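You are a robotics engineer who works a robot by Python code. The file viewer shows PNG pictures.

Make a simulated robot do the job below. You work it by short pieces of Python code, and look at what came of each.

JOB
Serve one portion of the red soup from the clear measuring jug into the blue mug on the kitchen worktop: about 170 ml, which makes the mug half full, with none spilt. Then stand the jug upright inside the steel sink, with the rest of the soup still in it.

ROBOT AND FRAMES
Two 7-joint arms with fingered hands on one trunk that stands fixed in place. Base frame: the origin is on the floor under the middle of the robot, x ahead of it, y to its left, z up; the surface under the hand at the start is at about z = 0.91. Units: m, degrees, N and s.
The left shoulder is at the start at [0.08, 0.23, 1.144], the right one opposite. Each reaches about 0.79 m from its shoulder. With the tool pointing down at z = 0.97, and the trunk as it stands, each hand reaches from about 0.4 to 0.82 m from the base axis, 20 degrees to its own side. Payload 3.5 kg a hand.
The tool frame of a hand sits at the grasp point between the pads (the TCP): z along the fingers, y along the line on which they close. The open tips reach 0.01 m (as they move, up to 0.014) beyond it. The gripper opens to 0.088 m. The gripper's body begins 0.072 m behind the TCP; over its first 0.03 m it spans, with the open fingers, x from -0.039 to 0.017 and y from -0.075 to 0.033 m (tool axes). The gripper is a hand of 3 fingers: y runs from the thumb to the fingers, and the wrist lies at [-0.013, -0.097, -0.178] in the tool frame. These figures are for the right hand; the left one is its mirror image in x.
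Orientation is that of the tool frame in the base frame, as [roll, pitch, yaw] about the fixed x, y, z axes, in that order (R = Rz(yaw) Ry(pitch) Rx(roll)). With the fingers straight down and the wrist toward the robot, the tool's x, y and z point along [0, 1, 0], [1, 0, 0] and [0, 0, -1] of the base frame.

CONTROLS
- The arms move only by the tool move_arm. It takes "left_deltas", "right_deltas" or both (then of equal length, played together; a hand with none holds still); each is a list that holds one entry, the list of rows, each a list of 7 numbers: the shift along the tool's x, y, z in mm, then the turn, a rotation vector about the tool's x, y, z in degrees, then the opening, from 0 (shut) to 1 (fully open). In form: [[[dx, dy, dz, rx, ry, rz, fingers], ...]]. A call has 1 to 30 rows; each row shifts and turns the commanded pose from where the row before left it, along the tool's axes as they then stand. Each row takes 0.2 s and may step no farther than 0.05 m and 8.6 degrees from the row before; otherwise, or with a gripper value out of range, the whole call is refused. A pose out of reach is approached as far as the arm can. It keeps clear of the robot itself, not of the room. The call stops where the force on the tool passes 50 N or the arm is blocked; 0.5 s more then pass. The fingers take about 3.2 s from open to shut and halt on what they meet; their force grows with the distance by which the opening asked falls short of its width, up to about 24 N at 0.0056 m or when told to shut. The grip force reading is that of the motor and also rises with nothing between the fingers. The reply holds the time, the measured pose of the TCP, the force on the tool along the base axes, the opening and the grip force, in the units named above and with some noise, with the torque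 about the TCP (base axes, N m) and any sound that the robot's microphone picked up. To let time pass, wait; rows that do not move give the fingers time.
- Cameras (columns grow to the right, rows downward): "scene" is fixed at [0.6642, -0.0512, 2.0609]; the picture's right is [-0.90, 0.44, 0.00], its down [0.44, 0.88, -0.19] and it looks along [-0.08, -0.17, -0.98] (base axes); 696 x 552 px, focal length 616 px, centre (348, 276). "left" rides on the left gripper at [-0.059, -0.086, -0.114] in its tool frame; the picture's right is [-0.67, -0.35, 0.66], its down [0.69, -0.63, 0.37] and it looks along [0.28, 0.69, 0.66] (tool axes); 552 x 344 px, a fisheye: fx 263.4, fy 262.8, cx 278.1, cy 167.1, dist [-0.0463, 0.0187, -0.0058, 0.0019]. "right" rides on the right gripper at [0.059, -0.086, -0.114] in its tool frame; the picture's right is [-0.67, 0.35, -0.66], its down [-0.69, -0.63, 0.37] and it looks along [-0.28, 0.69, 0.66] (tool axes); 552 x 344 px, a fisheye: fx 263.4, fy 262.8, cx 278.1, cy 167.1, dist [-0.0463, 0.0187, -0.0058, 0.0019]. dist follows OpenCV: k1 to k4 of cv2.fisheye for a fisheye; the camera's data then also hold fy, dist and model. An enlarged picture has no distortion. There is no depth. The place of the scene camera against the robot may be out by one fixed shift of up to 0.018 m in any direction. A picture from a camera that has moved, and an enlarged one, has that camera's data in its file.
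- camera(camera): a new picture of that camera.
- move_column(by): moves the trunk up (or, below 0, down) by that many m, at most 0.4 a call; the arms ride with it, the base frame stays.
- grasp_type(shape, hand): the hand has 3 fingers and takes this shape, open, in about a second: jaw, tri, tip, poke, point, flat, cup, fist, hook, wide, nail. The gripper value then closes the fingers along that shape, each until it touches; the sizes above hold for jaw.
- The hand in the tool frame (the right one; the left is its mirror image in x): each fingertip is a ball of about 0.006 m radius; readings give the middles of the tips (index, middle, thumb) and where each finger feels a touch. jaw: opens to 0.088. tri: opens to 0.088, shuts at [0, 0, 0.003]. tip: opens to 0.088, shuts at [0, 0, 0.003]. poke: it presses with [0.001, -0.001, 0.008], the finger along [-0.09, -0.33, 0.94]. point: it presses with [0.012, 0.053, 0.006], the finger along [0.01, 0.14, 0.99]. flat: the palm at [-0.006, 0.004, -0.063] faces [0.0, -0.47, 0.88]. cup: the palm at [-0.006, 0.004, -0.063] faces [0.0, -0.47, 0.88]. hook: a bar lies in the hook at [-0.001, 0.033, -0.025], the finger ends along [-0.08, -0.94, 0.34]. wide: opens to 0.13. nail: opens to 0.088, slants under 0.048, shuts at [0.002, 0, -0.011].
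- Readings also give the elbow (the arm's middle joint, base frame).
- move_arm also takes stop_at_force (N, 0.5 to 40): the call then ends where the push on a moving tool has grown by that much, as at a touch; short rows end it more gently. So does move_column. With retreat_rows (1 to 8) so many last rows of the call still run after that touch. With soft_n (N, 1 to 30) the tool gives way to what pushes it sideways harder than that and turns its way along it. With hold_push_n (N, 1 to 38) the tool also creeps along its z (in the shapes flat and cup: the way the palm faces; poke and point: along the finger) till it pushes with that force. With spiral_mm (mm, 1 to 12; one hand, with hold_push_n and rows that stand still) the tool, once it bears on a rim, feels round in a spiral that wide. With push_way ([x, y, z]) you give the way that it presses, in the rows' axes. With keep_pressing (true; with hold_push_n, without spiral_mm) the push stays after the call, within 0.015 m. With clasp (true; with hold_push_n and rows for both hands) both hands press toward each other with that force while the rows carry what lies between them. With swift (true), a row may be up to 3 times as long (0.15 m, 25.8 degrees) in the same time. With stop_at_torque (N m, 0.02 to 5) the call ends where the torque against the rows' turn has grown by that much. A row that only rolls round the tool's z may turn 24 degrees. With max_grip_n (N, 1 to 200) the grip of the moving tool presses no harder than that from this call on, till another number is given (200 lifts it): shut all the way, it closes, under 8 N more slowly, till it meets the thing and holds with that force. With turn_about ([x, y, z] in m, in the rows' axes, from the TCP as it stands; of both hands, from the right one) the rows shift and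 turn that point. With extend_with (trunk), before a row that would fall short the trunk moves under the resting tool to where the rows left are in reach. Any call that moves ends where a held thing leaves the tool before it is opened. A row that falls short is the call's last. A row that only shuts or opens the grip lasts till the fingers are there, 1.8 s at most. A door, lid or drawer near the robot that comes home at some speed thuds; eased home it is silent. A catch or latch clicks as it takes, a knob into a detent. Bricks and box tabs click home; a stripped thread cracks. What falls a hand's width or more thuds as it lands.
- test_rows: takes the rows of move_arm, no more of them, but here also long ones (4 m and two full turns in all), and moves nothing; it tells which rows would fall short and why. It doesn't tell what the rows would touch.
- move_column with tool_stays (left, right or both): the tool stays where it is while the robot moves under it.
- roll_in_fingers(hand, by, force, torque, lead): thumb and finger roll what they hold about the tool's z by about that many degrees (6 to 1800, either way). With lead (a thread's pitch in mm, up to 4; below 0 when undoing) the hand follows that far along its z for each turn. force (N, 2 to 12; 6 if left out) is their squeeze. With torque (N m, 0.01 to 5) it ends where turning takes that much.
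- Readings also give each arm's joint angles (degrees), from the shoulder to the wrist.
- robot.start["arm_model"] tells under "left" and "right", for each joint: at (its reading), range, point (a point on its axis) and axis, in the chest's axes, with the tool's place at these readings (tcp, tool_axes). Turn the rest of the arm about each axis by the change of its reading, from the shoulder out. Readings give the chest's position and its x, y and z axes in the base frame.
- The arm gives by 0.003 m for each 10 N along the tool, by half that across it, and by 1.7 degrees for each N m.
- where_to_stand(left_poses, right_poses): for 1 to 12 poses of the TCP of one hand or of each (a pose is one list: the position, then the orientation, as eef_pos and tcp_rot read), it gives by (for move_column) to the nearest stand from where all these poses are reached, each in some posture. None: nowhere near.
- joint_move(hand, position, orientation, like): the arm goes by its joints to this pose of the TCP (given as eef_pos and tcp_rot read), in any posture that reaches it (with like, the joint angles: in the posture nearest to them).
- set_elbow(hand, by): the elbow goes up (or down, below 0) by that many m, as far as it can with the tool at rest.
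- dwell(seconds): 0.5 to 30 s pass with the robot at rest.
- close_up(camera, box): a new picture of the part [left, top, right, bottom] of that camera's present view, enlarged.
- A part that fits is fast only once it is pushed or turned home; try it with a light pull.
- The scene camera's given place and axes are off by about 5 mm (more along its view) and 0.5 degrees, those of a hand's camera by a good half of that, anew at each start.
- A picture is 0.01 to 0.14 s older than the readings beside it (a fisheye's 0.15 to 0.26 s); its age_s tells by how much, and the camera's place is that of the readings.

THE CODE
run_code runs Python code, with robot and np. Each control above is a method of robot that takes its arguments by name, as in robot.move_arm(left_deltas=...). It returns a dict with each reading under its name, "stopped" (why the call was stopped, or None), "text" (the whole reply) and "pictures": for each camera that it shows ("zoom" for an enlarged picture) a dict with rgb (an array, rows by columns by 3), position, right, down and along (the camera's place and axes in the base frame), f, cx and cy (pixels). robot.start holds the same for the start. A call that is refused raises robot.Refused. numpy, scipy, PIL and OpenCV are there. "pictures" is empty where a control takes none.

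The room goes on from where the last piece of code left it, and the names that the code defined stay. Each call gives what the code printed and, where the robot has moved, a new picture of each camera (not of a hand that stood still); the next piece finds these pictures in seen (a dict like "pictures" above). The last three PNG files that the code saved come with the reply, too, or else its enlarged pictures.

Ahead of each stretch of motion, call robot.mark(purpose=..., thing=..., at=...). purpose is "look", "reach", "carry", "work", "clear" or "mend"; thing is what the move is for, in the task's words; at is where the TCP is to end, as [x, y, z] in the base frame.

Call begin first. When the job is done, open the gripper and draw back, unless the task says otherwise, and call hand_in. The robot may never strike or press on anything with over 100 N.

Request:
begin()

```text
The code runs in /workdir/runs/start0.
time_s: 0.0
left_eef_pos: [0.4479, 0.0208, 1.2949]
left_tcp_rot: [180.0, 0.0, 90.0]
left_ft_force: [-0.9, -0.4, 0.1]
left_wrist_torque: [-0.02, 0.0, 0.0]
left_finger_gap: 0.0876
left_grip_force: 0.1
left_shape: jaw
left_fingertips: [[-0.0049, 0.049, 0.0021], [0.0083, 0.0499, 0.0034], [0.0, -0.0496, 0.0011]]
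left_joint angles: [147.4, 49.1, -80.7, 85.7, 142.2, -116.5, 108.2]
left_elbow: [0.2672, 0.2892, 1.3745]
right_eef_pos: [0.3329, -0.324, 1.3152]
right_tcp_rot: [180.0, 0.0, 90.0]
right_ft_force: [-0.3, 0.0, 0.5]
right_wrist_torque: [0.04, -0.02, -0.01]
right_finger_gap: 0.0876
right_grip_force: 0.0
right_shape: jaw
right_fingertips: [[0.0048, 0.049, 0.0024], [-0.0084, 0.0495, 0.0035], [0.0, -0.0498, 0.0016]]
right_joint angles: [39.8, 131.1, 21.1, 99.3, 164.1, -114.0, 68.3]
right_elbow: [0.0486, -0.4655, 1.3181]
trunk travel left (down, up): [-0.196, 0.259]
chest position: [0.0265, -0.0008, 1.1163]
chest axes: [[0.9838, 0.0006, -0.179], [-0.0004, 1.0, 0.0011], [0.179, -0.001, 0.9838]]
at 0 s; pictures: scene, right, left
```

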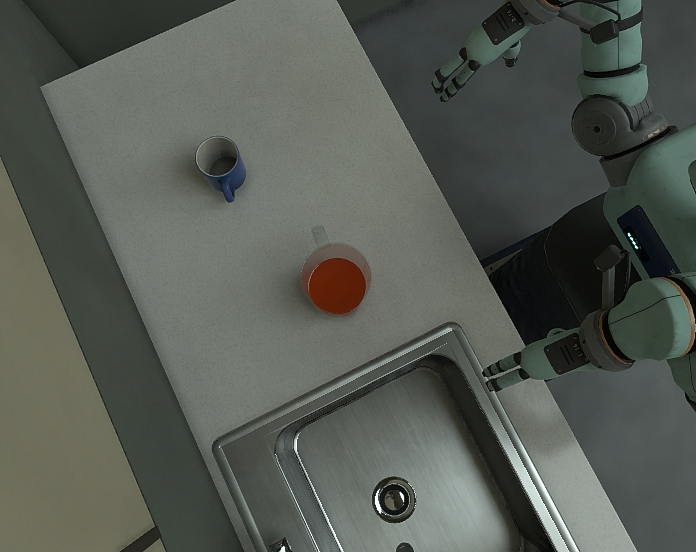

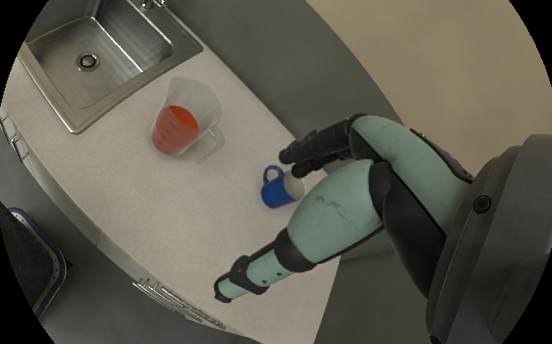

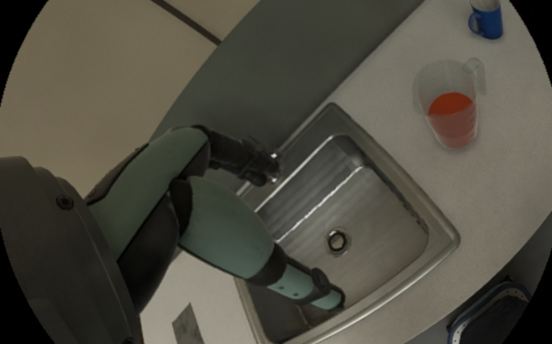

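```python
print(robot.start.keys())
print(robot.start['arm_model'])
for k,v in robot.start['pictures'].items():
    print(k,{a:b for a,b in v.items() if a!='rgb'})
from PIL import Image
Z={}
def zoom(cam,box,name):
    r=robot.close_up(camera=cam,box=box)
    p=r['pictures']['zoom']; Z[name]=p
    Image.fromarray(p['rgb']).save(name+'.png')
    print(name,p['rgb'].shape,{a:b for a,b in p.items() if a!='rgb'})
    return p
zoom('scene',[275,212,395,332],'s_jug')
zoom('scene',[165,115,275,225],'s_mug')
zoom('right',[135,65,245,175],'r_jug')
```

```text
dict_keys(['stopped', 'text', 'time_s', 'left_eef_pos', 'left_tcp_rot', 'left_ft_force', 'left_wrist_torque', 'left_finger_gap', 'left_grip_force', 'left_shape', 'left_fingertips', 'left_joint angles', 'left_elbow', 'right_eef_pos', 'right_tcp_rot', 'right_ft_force', 'right_wrist_torque', 'right_finger_gap', 'right_grip_force', 'right_shape', 'right_fingertips', 'right_joint angles', 'right_elbow', 'trunk travel left (down, up)', 'chest position', 'chest axes', 'pictures', 'arm_model'])
{'left': {'at': [147.43, 49.07, -80.71, 85.72, 142.18, -116.47, 108.21], 'range': [[-66.0, 170.0], [-23.0, 147.0], [-147.0, 147.0], [2.0, 144.0], [-164.0, 164.0], [-164.0, 164.0], [-172.0, 172.0]], 'point': [[0.0373, 0.1742, 0.0007], [0.0479, 0.2308, 0.0357], [0.089, 0.2573, 0.1116], [0.1891, 0.2917, 0.2962], [0.2182, 0.217, 0.349], [0.2526, 0.036, 0.4109], [0.2931, 0.0359, 0.3736]], 'axis': [[0.0005, -0.9557, -0.2945], [-0.844, -0.1584, 0.5124], [-0.4552, -0.2939, -0.8405], [0.8787, 0.0041, -0.4773], [-0.1773, 0.9312, -0.3184], [-0.9251, 0.2694, -0.2676], [-0.7362, 0.001, 0.6768]], 'slides': [False, False, False, False, False, False, False], 'tcp': [0.38, 0.023, 0.2535], 'tool_axes': [[-0.0006, 1.0, -0.0021], [0.9836, 0.0009, 0.1806], [0.1806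, -0.002, -0.9836]]}, 'right': {'at': [39.85, 131.15, 21.07, 99.27, 164.07, -114.03, 68.31], 'range': [[-66.0, 170.0], [-23.0, 147.0], [-147.0, 147.0], [2.0, 144.0], [-164.0, 164.0], [-164.0, 164.0], [-172.0, 172.0]], 'point': [[0.0372, -0.1718, 0.001], [0.0499, -0.2378, 0.0055], [0.0263, -0.3083, 0.0569], [-0.0143, -0.4615, 0.1989], [0.03, -0.4351, 0.2798], [0.1349, -0.3356, 0.4097], [0.1754, -0.3356, 0.3724]], 'axis': [[-0.0009, -0.955, 0.2965], [-0.7663, -0.1899, -0.6137], [-0.2617, -0.7802, 0.5681], [-0.823, 0.4879, 0.291], [0.5398, 0.5119, 0.6683], [0.9131, -0.3183, 0.2547], [0.7363, -0.0007, -0.6767]], 'slides': [False, False, False, False, False, False, False], 'tcp': [0.2623, -0.3231, 0.2522], 'tool_axes': [[-0.0013, 1.0, -0.0025], [0.9835, 0.0017, 0.1807], [0.1807, -0.0022, -0.9835]]}}
scene {'position': array([ 0.6642, -0.0512,  2.0609]), 'right': array([-0.8964,  0.4433,  0.    ]), 'down': array([ 0.4356,  0.8809, -0.1852]), 'along': array([-0.0821, -0.166 , -0.9827]), 'f': 616.1, 'cx': 348.0, 'cy': 276.0, 'age_s': 0.107}
right {'position': array([ 0.2472, -0.268 ,  1.43  ]), 'right': array([ 0.3504, -0.6698,  0.6547]), 'down': array([-0.6282, -0.6865, -0.3661]), 'along': array([ 0.6947, -0.283 , -0.6613]), 'f': 263.4, 'cx': 278.1, 'cy': 167.1, 'fy': 262.8, 'dist': array([-0.0463,  0.0187, -0.0058,  0.0019]), 'model': 'fisheye', 'age_s': 0.198}
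left {'position': array([ 0.3631, -0.0382,  1.4104]), 'right': array([-0.3466, -0.6704, -0.656 ]), 'down': array([-0.6312,  0.6841, -0.3655]), 'along': array([ 0.6938,  0.2873, -0.6604]), 'f': 263.4, 'cx': 278.1, 'cy': 167.1, 'fy': 262.8, 'dist': array([-0.0463,  0.0187, -0.0058,  0.0019]), 'model': 'fisheye', 'age_s': 0.201}
s_jug (552, 696, 3) {'position': array([ 0.6642, -0.0512,  2.0609]), 'right': array([-0.8964,  0.4433,  0.    ]), 'down': array([ 0.4356,  0.8809, -0.1852]), 'along': array([-0.0821, -0.166 , -0.9827]), 'f': 2834.2, 'cx': 407.8, 'cy': 294.4, 'age_s': 0.107}
s_mug (552, 696, 3) {'position': array([ 0.6642, -0.0512,  2.0609]), 'right': array([-0.8964,  0.4433,  0.    ]), 'down': array([ 0.4356,  0.8809, -0.1852]), 'along': array([-0.0821, -0.166 , -0.9827]), 'f': 3091.9, 'cx': 990.3, 'cy': 807.9, 'age_s': 0.107}
r_jug (552, 552, 3) {'position': array([ 0.2472, -0.268 ,  1.43  ]), 'right': array([ 0.3504, -0.6698,  0.6547]), 'down': array([-0.6282, -0.6865, -0.3661]), 'along': array([ 0.6947, -0.283 , -0.6613]), 'f': 1039.5, 'cx': 683.5, 'cy': 502.7, 'age_s': 0.198}
at 0 s; pictures: s_jug.png, s_mug.png, r_jug.png
```

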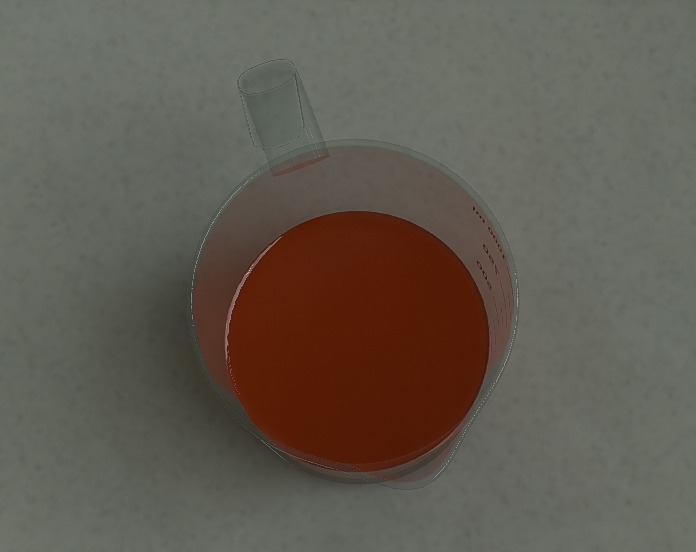

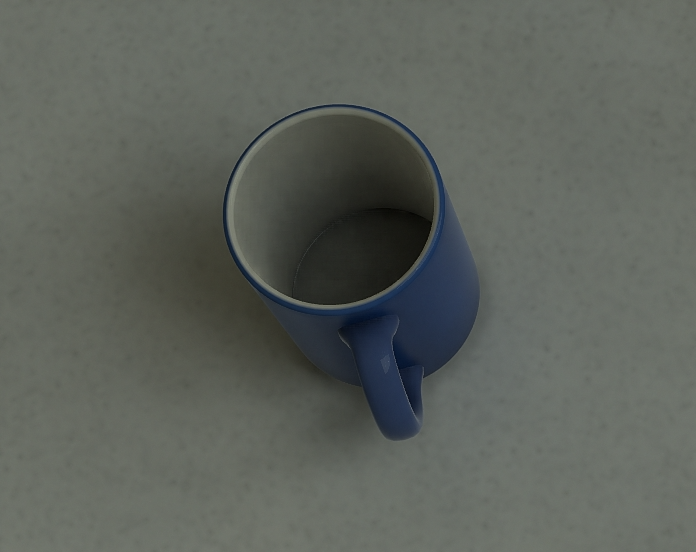

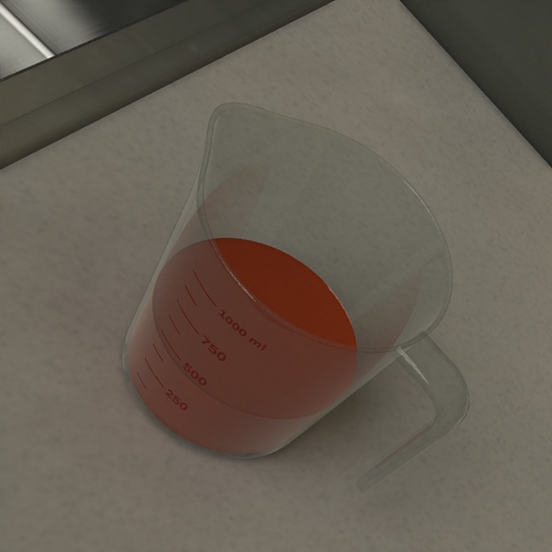

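```python
zoom('left',[400,50,505,155],'l_jug')
zoom('right',[252,155,316,219],'r_mug')
zoom('left',[456,0,516,50],'l_mug')
```

```text
l_jug (552, 552, 3) {'position': array([ 0.3631, -0.0382,  1.4104]), 'right': array([-0.3466, -0.6704, -0.656 ]), 'down': array([-0.6312,  0.6841, -0.3655]), 'along': array([ 0.6938,  0.2873, -0.6604]), 'f': 625.3, 'cx': -315.6, 'cy': 515.8, 'age_s': 0.201}
r_mug (552, 552, 3) {'position': array([ 0.2472, -0.268 ,  1.43  ]), 'right': array([ 0.3504, -0.6698,  0.6547]), 'down': array([-0.6282, -0.6865, -0.3661]), 'along': array([ 0.6947, -0.283 , -0.6613]), 'f': 2059.2, 'cx': 228.5, 'cy': 115.5, 'age_s': 0.198}
l_mug (552, 552, 3) {'position': array([ 0.3631, -0.0382,  1.4104]), 'right': array([-0.3466, -0.6704, -0.656 ]), 'down': array([-0.6312,  0.6841, -0.3655]), 'along': array([ 0.6938,  0.2873, -0.6604]), 'f': 357.7, 'cx': -215.3, 'cy': 767.0, 'age_s': 0.201}
at 0 s; pictures: l_jug.png, r_mug.png, l_mug.png
```

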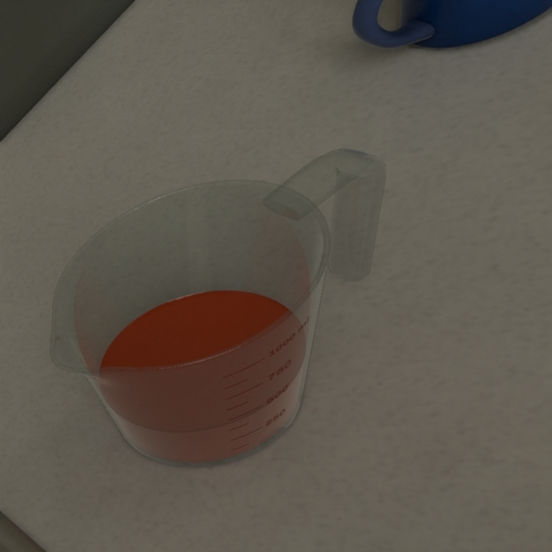

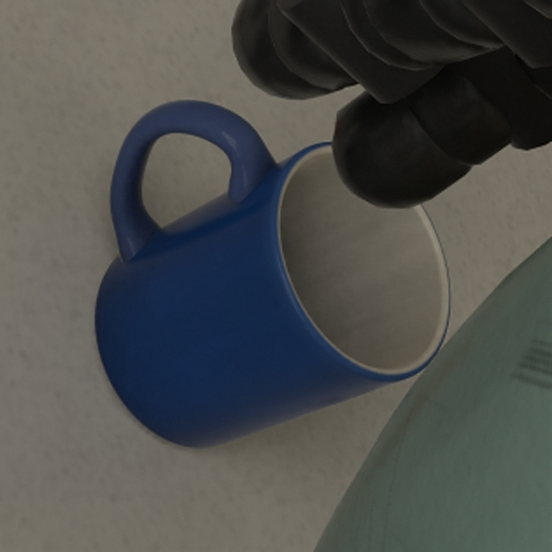

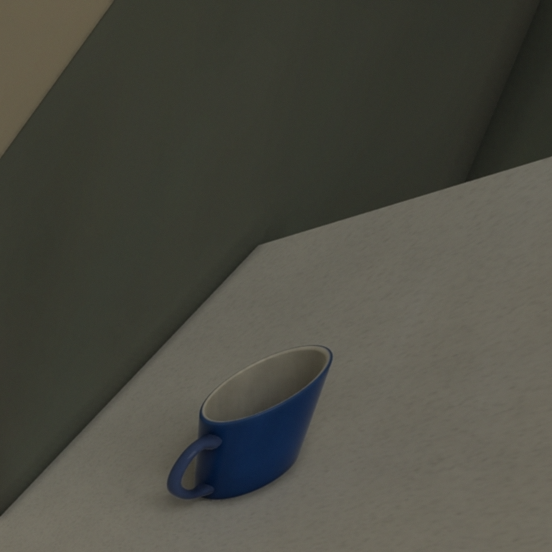

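```python
import cv2
from scipy.optimize import least_squares
from scipy.spatial.transform import Rotation as Rot
np.set_printoptions(precision=4,suppress=True,linewidth=160)
P0=robot.start['pictures']
def camR(p):
    R=np.array([p['right'],p['down'],p['along']]).T
    u,s,vt=np.linalg.svd(R); return u@vt
def ray(p,u,v):
    if p.get('model')=='fisheye':
        K=np.array([[p['f'],0,p['cx']],[0,p['fy'],p['cy']],[0,0,1.]])
        x=(u-p['cx'])/p['f']; y=(v-p['cy'])/p['fy']; td=np.hypot(x,y); t=td
        k=p['dist']
        for i in range(20):
            t=td/(1+k[0]*t**2+k[1]*t**4+k[2]*t**6+k[3]*t**8)
        d=np.array([x/td*np.sin(t),y/td*np.sin(t),np.cos(t)])
    else:
        d=np.array([(u-p['cx'])/p['f'],(v-p['cy'])/p['f'],1.])
    d=camR(p)@d
    return np.array(p['position']),d/np.linalg.norm(d)
def proj(p,X):
    X=np.atleast_2d(X); c=(X-p['position'])@camR(p)
    if p.get('model')=='fisheye':
        r=np.hypot(c[:,0],c[:,1]); t=np.arctan2(r,c[:,2]);k=p['dist']
        td=t*(1+k[0]*t**2+k[1]*t**4+k[2]*t**6+k[3]*t**8)
        return np.stack([p['cx']+p['f']*td*c[:,0]/r,p['cy']+p['fy']*td*c[:,1]/r],1)
    return np.stack([p['cx']+p['f']*c[:,0]/c[:,2],p['cy']+p['f']*c[:,1]/c[:,2]],1)
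def onz(p,u,v,z):
    o,d=ray(p,u,v); return o+d*(z-o[2])/d[2]
def tri(obs):
    A=np.zeros((3,3));b=np.zeros(3);rs=[ray(*o) for o in obs]
    for o,d in rs:
        M=np.eye(3)-np.outer(d,d);A+=M;b+=M@o
    X=np.linalg.solve(A,b)
    return X,[round(float(np.linalg.norm(np.cross(X-o,d))),4) for o,d in rs]
print('drain',tri([(P0['scene'],394,499),(P0['right'],88,61),(P0['left'],337.5,241)]))
print('spout',tri([(Z['s_jug'],422,487),(Z['r_jug'],219,104),(Z['l_jug'],54,362)]))
print('spout',tri([(Z['r_jug'],219,104),(Z['l_jug'],54,362)]))
print('handle end',tri([(Z['r_jug'],363,485),(Z['l_jug'],350,275)]))
print('corner',tri([(P0['scene'],41,87),(Z['l_mug'],258,245)]))
for uv in [(41,87),(336,0),(636,550),(245,550),(458,322),(212,440),(580,550)]:
    print(uv,onz(P0['scene'],*uv,0.91))
zoom('scene',[200,310,600,552],'s_sink')
zoom('left',[215,90,470,344],'l_sink')
zoom('right',[10,0,210,140],'r_sink')
```

```text
drain (array([0.6689, 0.1893, 0.7577]), [0.0113, 0.0039, 0.0084])
spout (array([ 0.6045, -0.1458,  1.0561]), [0.0105, 0.006, 0.0053])
spout (array([ 0.6006, -0.1404,  1.0593]), [0.0013, 0.0013])
handle end (array([ 0.5829, -0.3037,  0.9444]), [0.0025, 0.0025])
corner (array([ 0.9586, -0.8718,  0.8963]), [0.0066, 0.0066])
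(41, 87) [ 0.9513 -0.868   0.91  ]
(336, 0) [ 0.3319 -0.7794  0.91  ]
(636, 550) [0.332  0.4167 0.91  ]
(245, 550) [0.9468 0.1127 0.91  ]
(458, 322) [ 0.4221 -0.0756  0.91  ]
(212, 440) [ 0.9226 -0.084   0.91  ]
(580, 550) [0.4201 0.3731 0.91  ]
s_sink (552, 696, 3) {'position': array([ 0.6642, -0.0512,  2.0609]), 'right': array([-0.8964,  0.4433,  0.    ]), 'down': array([ 0.4356,  0.8809, -0.1852]), 'along': array([-0.0821, -0.166 , -0.9827]), 'f': 1072.1, 'cx': 257.5, 'cy': 71.8, 'age_s': 0.107}
l_sink (552, 552, 3) {'position': array([ 0.3631, -0.0382,  1.4104]), 'right': array([-0.3466, -0.6704, -0.656 ]), 'down': array([-0.6312,  0.6841, -0.3655]), 'along': array([ 0.6938,  0.2873, -0.6604]), 'f': 365.8, 'cx': 109.3, 'cy': 142.3, 'age_s': 0.201}
r_sink (552, 552, 3) {'position': array([ 0.2472, -0.268 ,  1.43  ]), 'right': array([ 0.3504, -0.6698,  0.6547]), 'down': array([-0.6282, -0.6865, -0.3661]), 'along': array([ 0.6947, -0.283 , -0.6613]), 'f': 270.8, 'cx': 580.6, 'cy': 580.6, 'age_s': 0.198}
at 0 s; pictures: s_sink.png, l_sink.png, r_sink.png
```

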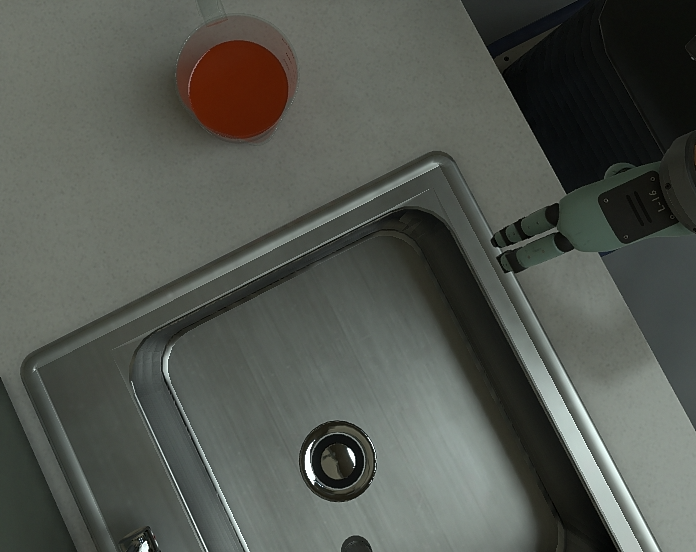

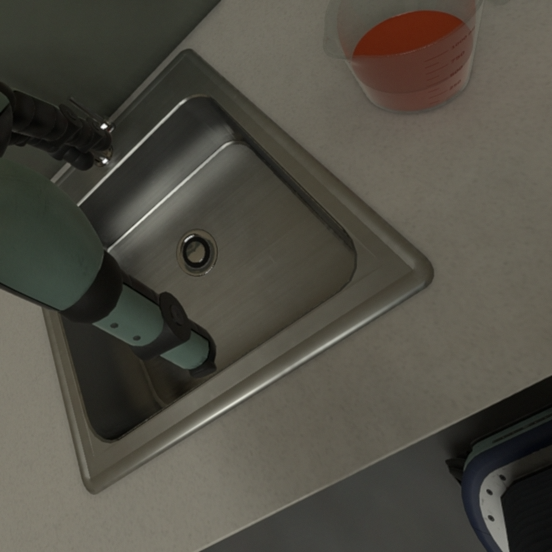

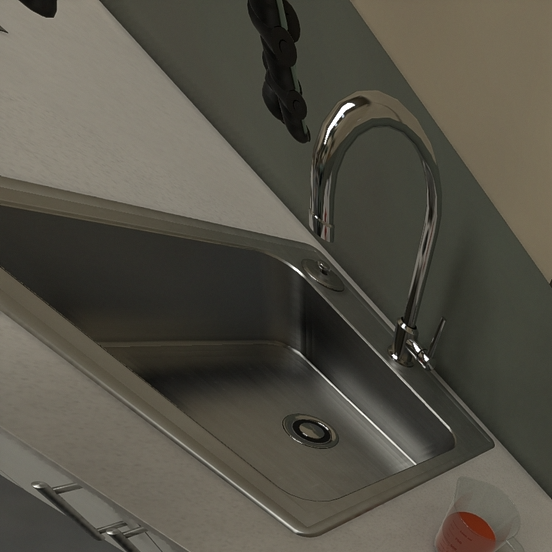

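```python
def enh(name,lo=None,hi=None,scale=1.5):
    a=Z[name]['rgb'].astype(float)
    lo=np.percentile(a,0.5) if lo is None else lo; hi=np.percentile(a,99.8) if hi is None else hi
    b=np.clip((a-lo)/(hi-lo),0,1)*255
    b=cv2.resize(b.astype(np.uint8),None,fx=scale,fy=scale,interpolation=cv2.INTER_CUBIC)
    Image.fromarray(b).save(name+'.png')
def zoom(cam,box,name):
    r=robot.close_up(camera=cam,box=box)
    p=r['pictures']['zoom']; Z[name]=p
    Image.fromarray(p['rgb']).save(name+'.png')
    return p
zoom('right',[185,118,235,168],'r_h'); enh('r_h',scale=1)
zoom('left',[452,53,497,98],'l_h'); enh('l_h',scale=1)
zoom('scene',[298,218,346,256],'s_h'); enh('s_h',60,130,scale=1)
```

```text
at 0 s; pictures: r_h.png, l_h.png, s_h.png
```

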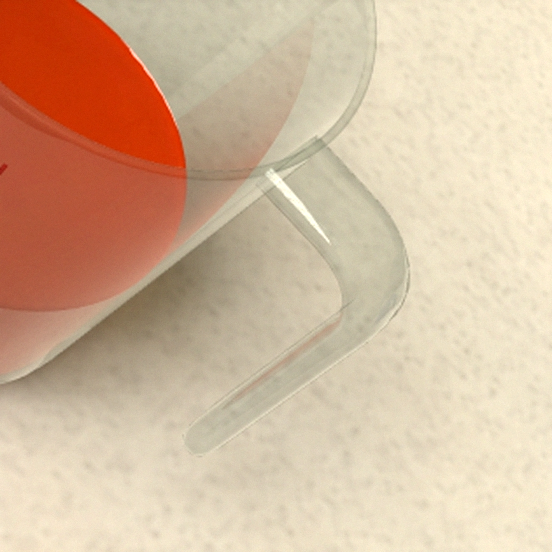

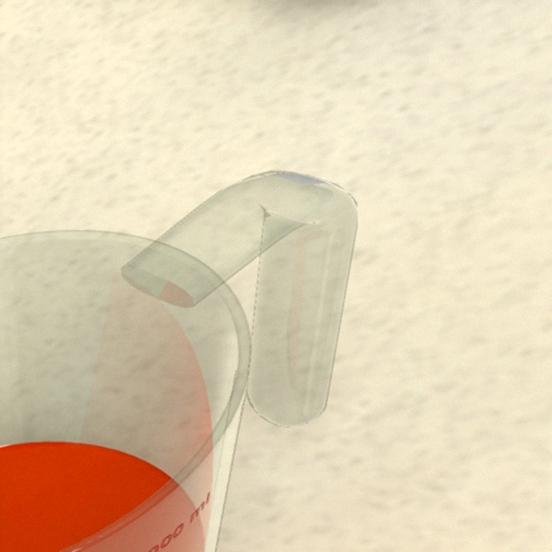

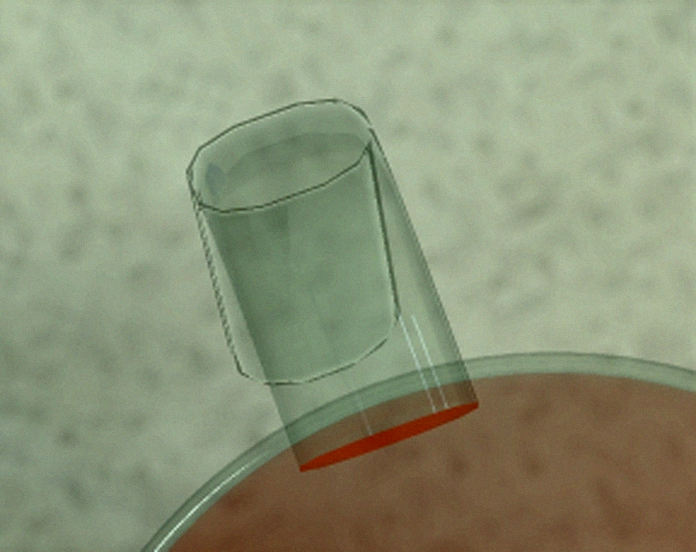

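```python
zoom('scene',[420,0,560,111],'s_rh'); enh('s_rh',scale=1)
zoom('scene',[470,300,610,411],'s_lh'); enh('s_lh',scale=1)
zoom('right',[200,90,440,330],'r_self'); enh('r_self',scale=1)
```

```text
at 0 s; pictures: s_rh.png, s_lh.png, r_self.png
```

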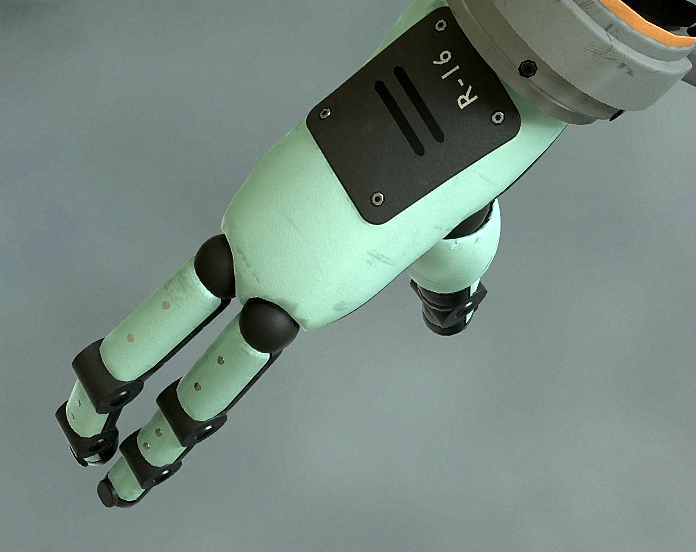

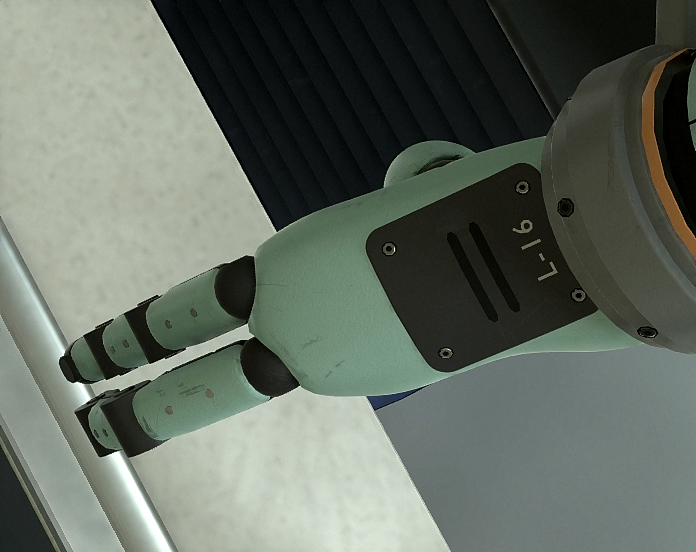

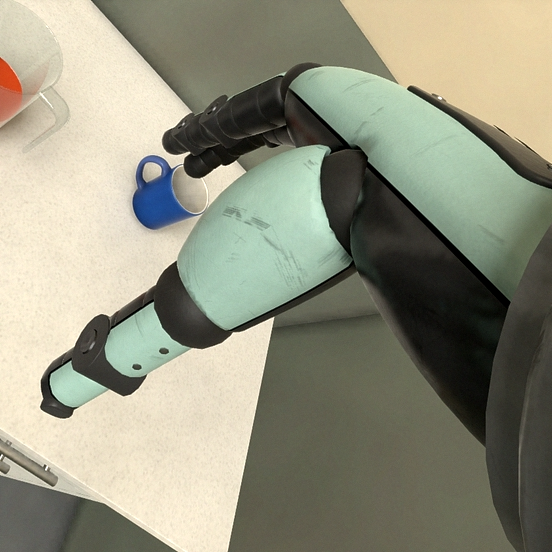

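```python
camof={'s':0,'r':1,'l':2}
Z['s_0']=P0['scene'];Z['r_0']=P0['right'];Z['l_0']=P0['left']
def corr(p,c):
    q=dict(p); R=Rot.from_rotvec(c[3:]).as_matrix()@camR(p)
    q['position']=np.array(p['position'])+c[:3]; q['right'],q['down'],q['along']=R.T
    return q
curves={
'jrim':{'s_jug':[(355,139),(400,145),(450,170),(490,211),(512,260),(519,300),(514,345),(190,305),(197,255),(220,208),(250,178),(198,355),(220,397)],
 'r_jug':[(453,278),(440,228),(405,178),(360,146),(445,315),(420,342),(380,353),(340,348),(290,327),(250,298),(215,250)],
 'l_jug':[(240,180),(180,189),(120,218),(290,189),(322,215),(331,245),(318,285),(280,322),(220,353),(160,368)]},
'jliq':{'s_jug':[(358,211),(420,226),(465,266),(489,340),(226,345),(240,285),(283,234),(480,390)],
 'r_jug':[(225,238),(280,251),(330,292),(357,350),(350,395),(320,415),(280,420),(153,298),(170,258)],
 'l_jug':[(225,291),(170,301),(120,333),(100,370),(280,303),(303,335),(160,432),(220,422)]},
'jbot':{'r_jug':[(122,360),(135,400),(170,432),(215,454),(250,459),(275,452)],'l_jug':[(190,466),(150,459),(128,441),(240,457),(280,435),(300,410)]},
'mrim':{'s_mug':[(338,103),(223,213),(445,205),(330,316),(255,140),(412,130),(252,283),(415,280)],
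 'r_mug':[(275,215),(285,170),(320,143),(290,295),(330,355),(385,381),(430,362),(451,295),(440,235)],
 'l_mug':[(333,355),(310,345),(260,361),(215,392),(200,413),(220,423),(270,409),(315,381)]},
'mbot':{'s_mug':[(480,295),(465,345),(430,374),(330,376),(355,385)],'r_mug':[(95,320),(105,370),(140,422),(190,447),(102,280)],'l_mug':[(220,499),(260,488),(292,466)]},
'mflo':{'s_mug':[(380,208),(330,224),(300,265),(293,295),(425,217)]}}
pts={'drain':[('s_sink',338,461),('l_sink',197,253),('r_sink',310,431)],
'hfar':[('s_h',300,470),('l_h',122,270),('r_h',318,136)],
'hnear':[('s_h',479,405),('l_h',193,303),('r_h',257,182)],
'hend':[('s_h',320,345),('l_h',288,408),('r_h',197,441)],
'spout':[('s_jug',420,488),('r_jug',219,104),('l_jug',54,362)],
'corner':[('s_0',41,87),('l_mug',258,245)]}
pn=list(pts)
def circ(g):
    jx,jy,zr,rr,zl,rl,rb,z0,mx,my,mz,mr,mrb,mfz,mfr=g
    return {'jrim':(jx,jy,zr,rr),'jliq':(jx,jy,zl,rl),'jbot':(jx,jy,z0+0.002,rb),'mrim':(mx,my,mz,mr),'mbot':(mx,my,z0+0.002,mrb),'mflo':(mx,my,mfz,mfr)}
def res(x):
    C=x[:18].reshape(3,6); g=x[18:33]; X=x[33:].reshape(-1,3); out=[]
    cc=circ(g); cams={n:corr(Z[n],C[camof[n[0]]]) for n in Z if n[0] in camof and n[1]=='_'}
    for k,d in curves.items():
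        cx,cy,z,r=cc[k]
        for n,l in d.items():
            for u,v in l:
                P=onz(cams[n],u,v,z); out.append((np.hypot(P[0]-cx,P[1]-cy)-r)/0.0008)
    for i,k in enumerate(pn):
        for n,u,v in pts[k]:
            o,d=ray(cams[n],u,v); out+=list(np.cross(X[i]-o,d)/(0.002 if k in('corner','drain','spout') else 0.001))
    out.append((X[pn.index('corner')][2]-g[7])/0.001)
    out+=list(C[0,:3]/0.011)+list(C[0,3:]/np.radians(0.4))
    for j in (1,2): out+=list(C[j,:3]/0.0025)+list(C[j,3:]/np.radians(0.25))
    out.append((g[7]-0.91)/0.005)
    return np.array(out)
x0=np.r_[np.zeros(18),[0.592,-0.215,1.055,0.058,0.97,0.05,0.047,0.91,0.7,-0.5,1.0,0.04,0.04,0.917,0.035],np.concatenate([tri([(Z[n],u,v) for n,u,v in pts[k]])[0] for k in pn])]
sol=least_squares(res,x0,loss='soft_l1')
x=sol.x;C=x[:18].reshape(3,6);g=x[18:33]
cov=np.linalg.inv(sol.jac.T@sol.jac);sd=np.sqrt(np.diag(cov))
print(C[:,:3],np.degrees(C[:,3:]),np.sqrt(np.mean(res(x)**2)))
for k,v in circ(g).items(): print(k,np.array(v))
print(sd[18:33])
PT={k:x[33:].reshape(-1,3)[i] for i,k in enumerate(pn)};print(PT)
def cz(n): return corr(Z[n],C[camof[n[0]]])
```

```text
[[-0.0041  0.0055  0.0001]
 [-0.0009 -0.     -0.002 ]
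 [ 0.0011 -0.0002  0.0009]] [[ 0.4456 -0.0135  0.0323]
 [-0.288   0.193   0.0556]
 [-0.2476 -0.0984 -0.0486]] 0.7653494670659069
jrim [ 0.5948 -0.2143  1.0549  0.0594]
jliq [ 0.5948 -0.2143  0.9658  0.0517]
jbot [ 0.5948 -0.2143  0.9151  0.0511]
mrim [ 0.6866 -0.5156  1.0065  0.0396]
mbot [ 0.6866 -0.5156  0.9151  0.0376]
mflo [ 0.6866 -0.5156  0.9201  0.0339]
[0.0033 0.0023 0.0036 0.0005 0.0043 0.0005 0.0008 0.0047 0.0042 0.004  0.0041 0.0004 0.0007 0.0067 0.0015]
{'drain': array([0.6709, 0.2012, 0.7364]), 'hfar': array([ 0.6003, -0.2706,  1.0445]), 'hnear': array([ 0.5782, -0.2685,  1.0427]), 'hend': array([ 0.5848, -0.3071,  0.9422]), 'spout': array([ 0.6033, -0.1426,  1.0548]), 'corner': array([ 0.9464, -0.8468,  0.9133])}
at 0 s; pictures: none, as the robot has not moved
```

```python
JC=np.array([g[0],g[1],g[7]]); az=np.radians(83.8)
ef=np.array([np.cos(az),np.sin(az),0]); el=np.array([-np.sin(az),np.cos(az),0]); ez=np.array([0,0,1.])
def onplane(p,u,v,P,n):
    o,d=ray(p,u,v); return o+d*((P-o)@n)/(d@n)
def jl(P): return np.array([(P-JC)@ef,(P-JC)@el,(P-JC)@ez])
print('outer face (mid plane)')
for uv in [(203,456),(280,404),(366,344),(395,316),(408,288)]: print(uv,jl(onplane(cz('r_h'),*uv,JC,el)))
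print('far edge')
for uv in [(409,268),(398,232),(370,195),(318,136)]: print(uv,jl(onplane(cz('r_h'),*uv,JC-0.011*el,el)))
print('near edge')
for uv in [(257,182),(300,232),(330,268),(341,300)]: print(uv,jl(onplane(cz('r_h'),*uv,JC+0.011*el,el)))
print('inner face')
for uv in [(190,425),(260,368),(338,308)]: print(uv,jl(onplane(cz('r_h'),*uv,JC,el)))
for uv in [(187,178),(197,150),(225,128),(268,111),(310,101),(338,99),(362,110),(372,130),(285,198)]: print(uv,jl(onz(cz('s_h'),*uv,1.025)))
print('basin rim')
for uv in [(190,96),(215,97),(280,165),(352,240),(352,280),(240,355),(115,440),(90,425),(65,330),(80,205),(130,150)]: print(uv,onz(cz('l_sink'),*uv,0.916))
for uv in [(400,208),(280,265),(160,326),(130,385),(200,545),(450,230),(550,420),(620,545)]: print(uv,onz(cz('s_sink'),*uv,0.916))
print('floor')
for uv in [(380,232),(280,283),(180,340),(166,375),(240,545),(420,260),(545,510)]: print(uv,onz(cz('s_sink'),*uv,0.745))
print('tap',tri([(cz('s_sink'),357,548),(cz('r_sink'),322,238)]))
print('tap base',onz(cz('r_sink'),402,358,0.92))
for uv in [(322,238),(325,150),(370,100),(432,180)]: print(uv,onplane(cz('r_sink'),*uv,np.array([0,0.2,0]),np.array([0,1.,0])))
```

```text
outer face (mid plane)
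(203, 456) [-0.097   0.      0.0233]
(280, 404) [-0.0991  0.      0.065 ]
(366, 344) [-0.1008  0.      0.1077]
(395, 316) [-0.0999 -0.      0.123 ]
(408, 288) [-0.0966 -0.      0.1333]
far edge
(409, 268) [-0.0931 -0.011   0.1261]
(398, 232) [-0.0848 -0.011   0.1316]
(370, 195) [-0.0738 -0.011   0.1327]
(318, 136) [-0.0553 -0.011   0.1323]
near edge
(257, 182) [-0.0555  0.011   0.1298]
(300, 232) [-0.0705  0.011   0.1297]
(330, 268) [-0.0813  0.011   0.1293]
(341, 300) [-0.0887  0.011   0.1246]
inner face
(190, 425) [-0.0883  0.      0.0286]
(260, 368) [-0.0886  0.      0.0689]
(338, 308) [-0.0896  0.      0.1087]
(187, 178) [-0.0982 -0.0118  0.1119]
(197, 150) [-0.101  -0.0095  0.1119]
(225, 128) [-0.1024 -0.0055  0.1119]
(268, 111) [-0.1026  0.      0.1119]
(310, 101) [-0.1021  0.0052  0.1119]
(338, 99) [-0.1012  0.0084  0.1119]
(362, 110) [-0.0989  0.0106  0.1119]
(372, 130) [-0.0962  0.0109  0.1119]
(285, 198) [-0.0918 -0.0016  0.1119]
basin rim
(190, 96) [ 0.8208 -0.0064  0.916 ]
(215, 97) [ 0.7792 -0.0354  0.916 ]
(280, 165) [ 0.6121 -0.0323  0.916 ]
(352, 240) [ 0.4877 -0.0302  0.916 ]
(352, 280) [ 0.4559 -0.0004  0.916 ]
(240, 355) [0.4559 0.1584 0.916 ]
(115, 440) [0.4545 0.3845 0.916 ]
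(90, 425) [0.4873 0.422  0.916 ]
(65, 330) [0.6301 0.4216 0.916 ]
(80, 205) [0.8179 0.2972 0.916 ]
(130, 150) [0.8295 0.1444 0.916 ]
(400, 208) [ 0.4943 -0.0314  0.916 ]
(280, 265) [ 0.6351 -0.0345  0.916 ]
(160, 326) [ 0.7749 -0.0339  0.916 ]
(130, 385) [0.828  0.0059 0.916 ]
(200, 545) [0.8307 0.1777 0.916 ]
(450, 230) [0.4576 0.0125 0.916 ]
(550, 420) [0.4565 0.2282 0.916 ]
(620, 545) [0.452  0.3651 0.916 ]
floor
(380, 232) [ 0.5048 -0.0144  0.745 ]
(280, 283) [ 0.6409 -0.0138  0.745 ]
(180, 340) [ 0.7776 -0.0069  0.745 ]
(166, 375) [0.8099 0.0222 0.745 ]
(240, 545) [0.8148 0.2316 0.745 ]
(420, 260) [0.4768 0.0368 0.745 ]
(545, 510) [0.4802 0.3544 0.745 ]
tap (array([0.6858, 0.1996, 1.1096]), [0.0007, 0.0007])
tap base [0.8673 0.1897 0.92  ]
(322, 238) [0.6871 0.2    1.1089]
(325, 150) [0.6885 0.2    1.1974]
(370, 100) [0.7397 0.2    1.2565]
(432, 180) [0.8549 0.2    1.2197]
at 0 s; pictures: none, as the robot has not moved
```

```python
AM=robot.start['arm_model']
def chest(r):
    A=np.array(r['chest axes']).T; u,s,vt=np.linalg.svd(A); return np.array(r['chest position']),u@vt
CH0=chest(robot.start)
def fk(q,hand='right',CH=CH0):
    m=AM[hand]; R=np.eye(3); t=np.zeros(3); J=[];AX=[]
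    for i in range(7):
        a=np.array(m['axis'][i]);a=a/np.linalg.norm(a); p=np.array(m['point'][i])
        J.append(CH[0]+CH[1]@(R@p+t)); AX.append(CH[1]@R@a)
        Ri=cv2.Rodrigues(a*np.radians(q[i]-m['at'][i]))[0]
        t=t+R@(p-Ri@p); R=R@Ri
    T=np.array(m['tool_axes']).T
    return CH[0]+CH[1]@(R@np.array(m['tcp'])+t),CH[1]@R@T,np.array(J),np.array(AX)
q0=np.array(robot.start['right_joint angles'])
print(fk(q0))
def rpy(R): return Rot.from_matrix(R).as_euler('xyz',degrees=True)
def Rof(e): return Rot.from_euler('xyz',e,degrees=True).as_matrix()
for z in (0.85,1.0,1.1,1.2):
  for xx in (0.7,0.75,0.8,0.85,0.9,0.95,1.0):
    r=robot.where_to_stand(right_poses=[[xx,-0.23,z,180,0,90]])
    print(z,xx,r['text'][:150].replace('\n',' | '))
```

```text
(array([ 0.3299, -0.3238,  1.3168]), array([[-0.0033,  1.    ,  0.0008],
       [ 1.    ,  0.0033, -0.0001],
       [-0.0002,  0.0008, -1.    ]]), array([[ 0.0633, -0.1726,  1.1104],
       [ 0.0767, -0.2386,  1.1125],
       [ 0.0627, -0.3092,  1.1672],
       [ 0.0484, -0.4627,  1.3139],
       [ 0.1065, -0.4363,  1.3856],
       [ 0.233 , -0.3368,  1.4946],
       [ 0.2661, -0.3366,  1.4506]]), array([[ 0.0526, -0.9553,  0.2908],
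       [-0.8642, -0.1896, -0.4661],
       [-0.1547, -0.7814,  0.6045],
       [-0.7578,  0.4865,  0.4349],
       [ 0.6506,  0.5119,  0.561 ],
       [ 0.9445, -0.3171,  0.0856],
       [ 0.6025,  0.0019, -0.7981]]))
0.85 0.7 by: -0.1
0.85 0.75 by: -0.1
0.85 0.8 by: None
0.85 0.85 by: None
0.85 0.9 by: None
0.85 0.95 by: None
0.85 1.0 by: None
1.0 0.7 by: -0.1
1.0 0.75 by: None
1.0 0.8 by: None
1.0 0.85 by: None
1.0 0.9 by: None
1.0 0.95 by: None
1.0 1.0 by: None
1.1 0.7 by: 0.0
1.1 0.75 by: None
1.1 0.8 by: None
1.1 0.85 by: None
1.1 0.9 by: None
1.1 0.95 by: None
1.1 1.0 by: None
1.2 0.7 by: None
1.2 0.75 by: None
1.2 0.8 by: None
1.2 0.85 by: None
1.2 0.9 by: None
1.2 0.95 by: None
1.2 1.0 by: None
at 0 s; pictures: scene
```

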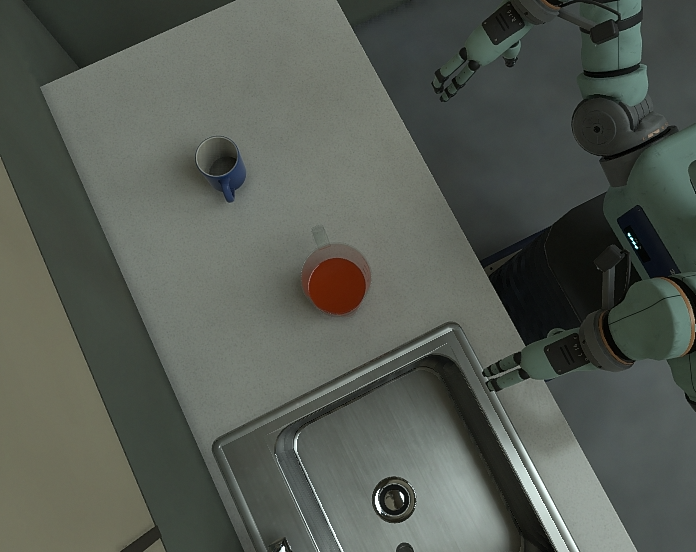

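```python
import time
Wt=np.array([-0.013,-0.097,-0.178])
Rq=Rof([180,0,90]); Rq=Rot.from_euler('y',-15,degrees=True).as_matrix()@Rq
dirh=np.array([np.cos(np.radians(-25)),np.sin(np.radians(-25)),0])
t=time.time()
for wz in (0.95,1.05,1.15,1.25,1.3,1.35,1.45):
    lo,hi=0.45,0.75;by=None
    for i in range(5):
        m=(lo+hi)/2
        W=np.array([0.08,-0.23,wz])+m*dirh
        r=robot.where_to_stand(right_poses=[list(W-Rq@Wt)+list(rpy(Rq))])
        if r['by'] is None or r['by']=='None': hi=m
        else: lo=m;by=r['by']
    print(wz,round(lo,3),by,round(time.time()-t,1))
# jug volume against tilt
gx=np.arange(-0.06,0.075,0.001);gh=np.arange(0.0035,0.142,0.001)
F,L,H=np.meshgrid(gx,np.arange(-0.06,0.0601,0.001),gh,indexing='ij')
rin=0.0485+(0.0575-0.0485)*H/0.142
ins=np.hypot(F,L)<rin
Fv,Hv=F[ins],H[ins]
print('V at 0.053',(Hv<0.053).sum()/1000,'full',len(Hv)/1000)
for th in range(46,72,2):
    s,c=np.sin(np.radians(th)),np.cos(np.radians(th))
    print(th,[((-Fv*s+Hv*c)<(-lf*s+0.142*c)).sum()//1000 for lf in (0.0575,0.070)])
```

```text
0.95 0.591 -0.1 0.2
1.05 0.591 -0.1 0.5
1.15 0.572 -0.1 0.7
1.25 0.534 0.0 0.9
1.3 0.525 0.0 1.2
1.35 0.516 0.1 1.4
1.45 0.497 0.2 1.7
V at 0.053 397.138 full 1233.891
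46 [np.int64(671), np.int64(555)]
48 [np.int64(634), np.int64(511)]
50 [np.int64(595), np.int64(464)]
52 [np.int64(553), np.int64(416)]
54 [np.int64(509), np.int64(369)]
56 [np.int64(464), np.int64(324)]
58 [np.int64(419), np.int64(281)]
60 [np.int64(375), np.int64(240)]
62 [np.int64(333), np.int64(202)]
64 [np.int64(293), np.int64(166)]
66 [np.int64(254), np.int64(133)]
68 [np.int64(218), np.int64(103)]
70 [np.int64(183), np.int64(77)]
at 0 s; pictures: scene
```

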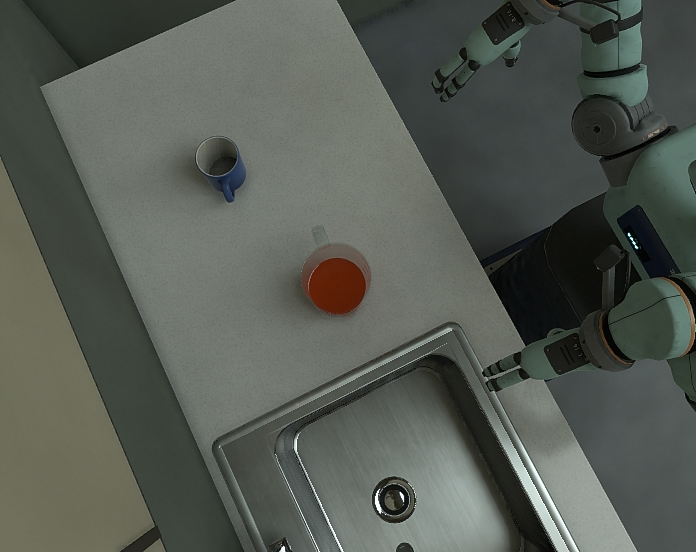

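```python
def toolcam(p,r,hand):
    P=np.array(r[hand+'_eef_pos']);R=Rof(r[hand+'_tcp_rot']);q=dict(p)
    M=np.diag([-1,1,1.]) if hand=='left' else np.eye(3)
    q['position']=M@R.T@(p['position']-P)
    for k in('right','down','along'):q[k]=M@R.T@p[k]
    return q
rs=toolcam(Z['r_self'],robot.start,'right'); sr=toolcam(cz('s_rh'),robot.start,'right'); sl=toolcam(cz('s_lh'),robot.start,'left')
tips=np.array(robot.start['right_fingertips'])
print(proj(rs,tips),proj(sr,tips),proj(sl,tips))
ex=np.array([1.,0,0])
for n,uv in [('tip',(62,390)),('IP',(110,355)),('MCP',(195,305)),('base',(335,205)),('IP pad edge',(80,325)),('pad edge mid',(130,303)),('MCP edge',(163,272))]:
    print(n,[onplane(rs,*uv,ex*xx,ex) for xx in (0,0.006)])
for n,a,b,c in [('iMCP',(268,325),(238,287),(305,85)),('iPIP',(192,412),(160,328),(218,118)),('iDIP',(150,457),(100,352),(188,133)),('itip',(117,488),(75,365),(175,140))]:
    print(n,tri([(sr,*a),(sl,*b),(rs,*c)]))
for n,a,b in [('mMCP',(222,266),(268,368)),('mPIP',(108,375),(132,425)),('mDIP',(86,428),(98,425))]:
    print(n,tri([(sr,*a),(sl,*b)]))
zoom('right',[205,215,315,325],'r_th');enh('r_th',scale=1)
zoom('right',[270,100,370,200],'r_fi');enh('r_fi',scale=1)
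```

```text
[[172.3418 142.6671]
 [191.3249 164.3167]
 [ 62.9196 378.0009]] [[122.7973 497.6454]
 [ 96.9832 458.3165]
 [444.8479 327.2745]] [[ 83.4616 366.3625]
 [106.1859 415.7339]
 [440.1829 206.7369]]
tip [array([ 0.    , -0.0531, -0.0012]), array([ 0.006 , -0.0566, -0.0134])]
IP [array([ 0.    , -0.0446, -0.0162]), array([ 0.006 , -0.049 , -0.0268])]
MCP [array([ 0.    , -0.0346, -0.0419]), array([ 0.006 , -0.0401, -0.0497])]
base [array([-0.    , -0.0164, -0.0748]), array([ 0.006 , -0.0238, -0.0791])]
IP pad edge [array([ 0.    , -0.0331,  0.008 ]), array([ 0.006 , -0.0387, -0.0051])]
pad edge mid [array([ 0.    , -0.0292, -0.0143]), array([ 0.006 , -0.0353, -0.025 ])]
MCP edge [array([ 0.    , -0.021 , -0.0237]), array([ 0.006 , -0.0279, -0.0335])]
iMCP (array([ 0.0091,  0.024 , -0.0689]), [0.002, 0.0015, 0.0007])
iPIP (array([ 0.0073,  0.036 , -0.0326]), [0.0022, 0.0003, 0.002])
iDIP (array([ 0.0059,  0.0448, -0.0118]), [0.003, 0.0023, 0.0013])
itip (array([0.0046, 0.0504, 0.0006]), [0.0021, 0.0017, 0.0007])
mMCP (array([-0.0074,  0.0298, -0.0778]), [0.0004, 0.0004])
mPIP (array([-0.008 ,  0.0553, -0.046 ]), [0.0003, 0.0003])
mDIP (array([-0.0069,  0.0579, -0.0228]), [0.0, 0.0])
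at 0 s; pictures: r_th.png, r_fi.png
```

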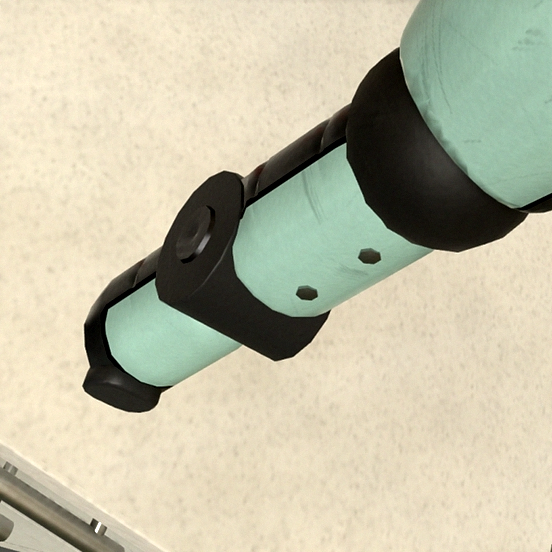

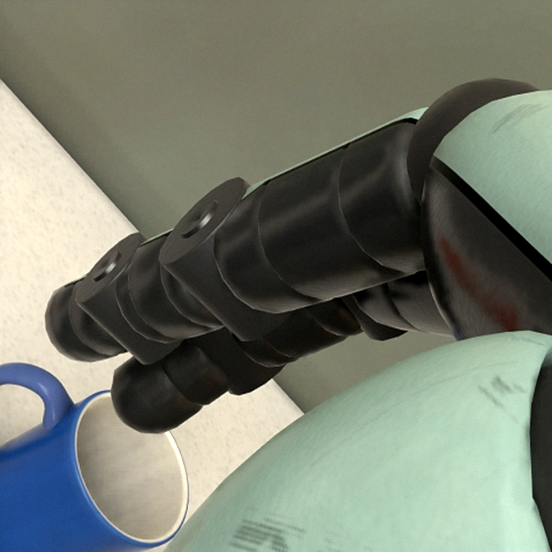

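```python
from scipy.spatial.transform import Slerp
def T(P,R): M=np.eye(4);M[:3,:3]=R;M[:3,3]=P;return M
def Rz(a): return Rot.from_euler('z',a,degrees=True).as_matrix()
def Ry(a): return Rot.from_euler('y',a,degrees=True).as_matrix()
def Rx(a): return Rot.from_euler('x',a,degrees=True).as_matrix()
inv=np.linalg.inv
def graspT(al=9,be=35,f=-0.0785,l=0.0,h=0.114):
    # tool in jug frame (f,l,h); (f,l,h) is the middle between the tips
    b=np.radians(be); y=np.array([-1.,0,0]); z=np.array([0,-np.sin(b),-np.cos(b)]); x=np.cross(y,z)
    R=Ry(-al)@np.array([x,y,z]).T
    return T(np.array([f,l,h])-R@np.array([-0.0018,0,0.003]),R)
LIP=np.array([0.072,0,0.142])
def jug_up(x,y,z,a): return T([x,y,z],Rz(a))
def jug_lip(P,a,th): R=Rz(a)@Ry(th); return T(np.array(P)-R@LIP,R)
def rows_of(T0,Ts,fs):
    out=[];A=T0
    for B,f in zip(Ts,fs):
        D=inv(A)@B; out.append([float(v) for v in list(D[:3,3]*1000)+list(Rot.from_matrix(D[:3,:3]).as_rotvec(degrees=True))+[f]]);A=B
    return out
def meas(r,h='right'): return T(r[h+'_eef_pos'],Rof(r[h+'_tcp_rot']))
def interp(A,B,s):
    rv=Rot.from_matrix(A[:3,:3].T@B[:3,:3]).as_rotvec()
    return T(A[:3,3]*(1-s)+B[:3,3]*s,A[:3,:3]@Rot.from_rotvec(rv*s).as_matrix())
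MUG=np.array([g[8],g[9],g[10]])
TJ=jug_up(*JC,83.8); G=graspT(); Tg=TJ@G
print(Tg,rpy(Tg[:3,:3]))
CMD=meas(robot.start)
def up(A,d): B=A.copy();B[2,3]+=d;return B
for pa in (85,100,115):
    d=np.array([np.cos(np.radians(pa)),np.sin(np.radians(pa)),0])
    Js=[up(TJ,0.07),TJ,up(TJ,0.05),jug_lip([0.53,-0.45,1.10],pa,10),jug_lip([0.60,-0.55,1.09],pa,25),jug_lip(MUG-0.02*d+[0,0,0.04],pa,42),jug_lip(MUG-0.012*d+[0,0,0.025],pa,52),jug_lip(MUG-0.012*d+[0,0,0.02],pa,67),
        jug_lip(MUG-0.02*d+[0,0,0.04],pa,42),jug_lip([0.60,-0.55,1.09],pa,25),jug_lip([0.53,-0.45,1.10],pa,10),jug_up(0.6,-0.2,0.95,100),jug_up(0.66,0.08,0.95,150),jug_up(0.66,0.08,0.735,150)]
    Ts=[J@G for J in Js]
    r=robot.test_rows(right_deltas=[rows_of(CMD,Ts,[0.7]*len(Ts))])
    print(pa,r['text'])
    print([round(float(np.linalg.norm((A@np.r_[Wt,1])[:3]-[0.075,-0.235,1.13])),3) for A in Ts])
```

```text
[[ 0.8047 -0.1067  0.5841  0.586 ]
 [-0.1777 -0.9819  0.0654 -0.2928]
 [ 0.5665 -0.1564 -0.8091  1.0306]
 [ 0.      0.      0.      1.    ]] [-169.0568  -34.5075  -12.4511]
85 right hand would fall short: row 1, 2, 3, 4, 6, 7, 8, 9, 12, 13, 14 (row 1: joint 2, 7 at its end (1 is at the shoulder); short by 0.048 m and 15.0 degrees; another posture of the arm reaches the last pose; with extend_with the robot looks for a place from which the rows are in reach)
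right fingertips at the last pose, as now bent (base frame): [[0.77, 0.02, 0.848], [0.764, 0.011, 0.839], [0.683, 0.065, 0.861]]
[0.426, 0.411, 0.421, 0.439, 0.533, 0.568, 0.554, 0.542, 0.568, 0.533, 0.439, 0.424, 0.581, 0.588]
100 right hand would fall short: row 1, 2, 3, 4, 6, 7, 8, 9, 10, 12, 13, 14 (row 1: joint 2, 7 at its end (1 is at the shoulder); short by 0.048 m and 15.0 degrees; another posture of the arm reaches the last pose; with extend_with the robot looks for a place from which the rows are in reach)
right fingertips at the last pose, as now bent (base frame): [[0.77, 0.02, 0.848], [0.765, 0.011, 0.839], [0.683, 0.065, 0.861]]
[0.426, 0.411, 0.421, 0.468, 0.555, 0.582, 0.559, 0.538, 0.582, 0.555, 0.468, 0.424, 0.581, 0.588]
115 right hand would fall short: row 1, 2, 3, 4, 5, 6, 7, 8, 9, 10, 12, 13, 14 (row 1: joint 2, 7 at its end (1 is at the shoulder); short by 0.048 m and 15.0 degrees; another posture of the arm reaches the last pose; with extend_with the robot looks for a place from which the rows are in reach)
right fingertips at the last pose, as now bent (base frame): [[0.77, 0.02, 0.848], [0.765, 0.011, 0.839], [0.683, 0.065, 0.861]]
[0.426, 0.411, 0.421, 0.5, 0.582, 0.602, 0.573, 0.544, 0.602, 0.582, 0.5, 0.424, 0.581, 0.588]
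at 0 s; pictures: scene
```

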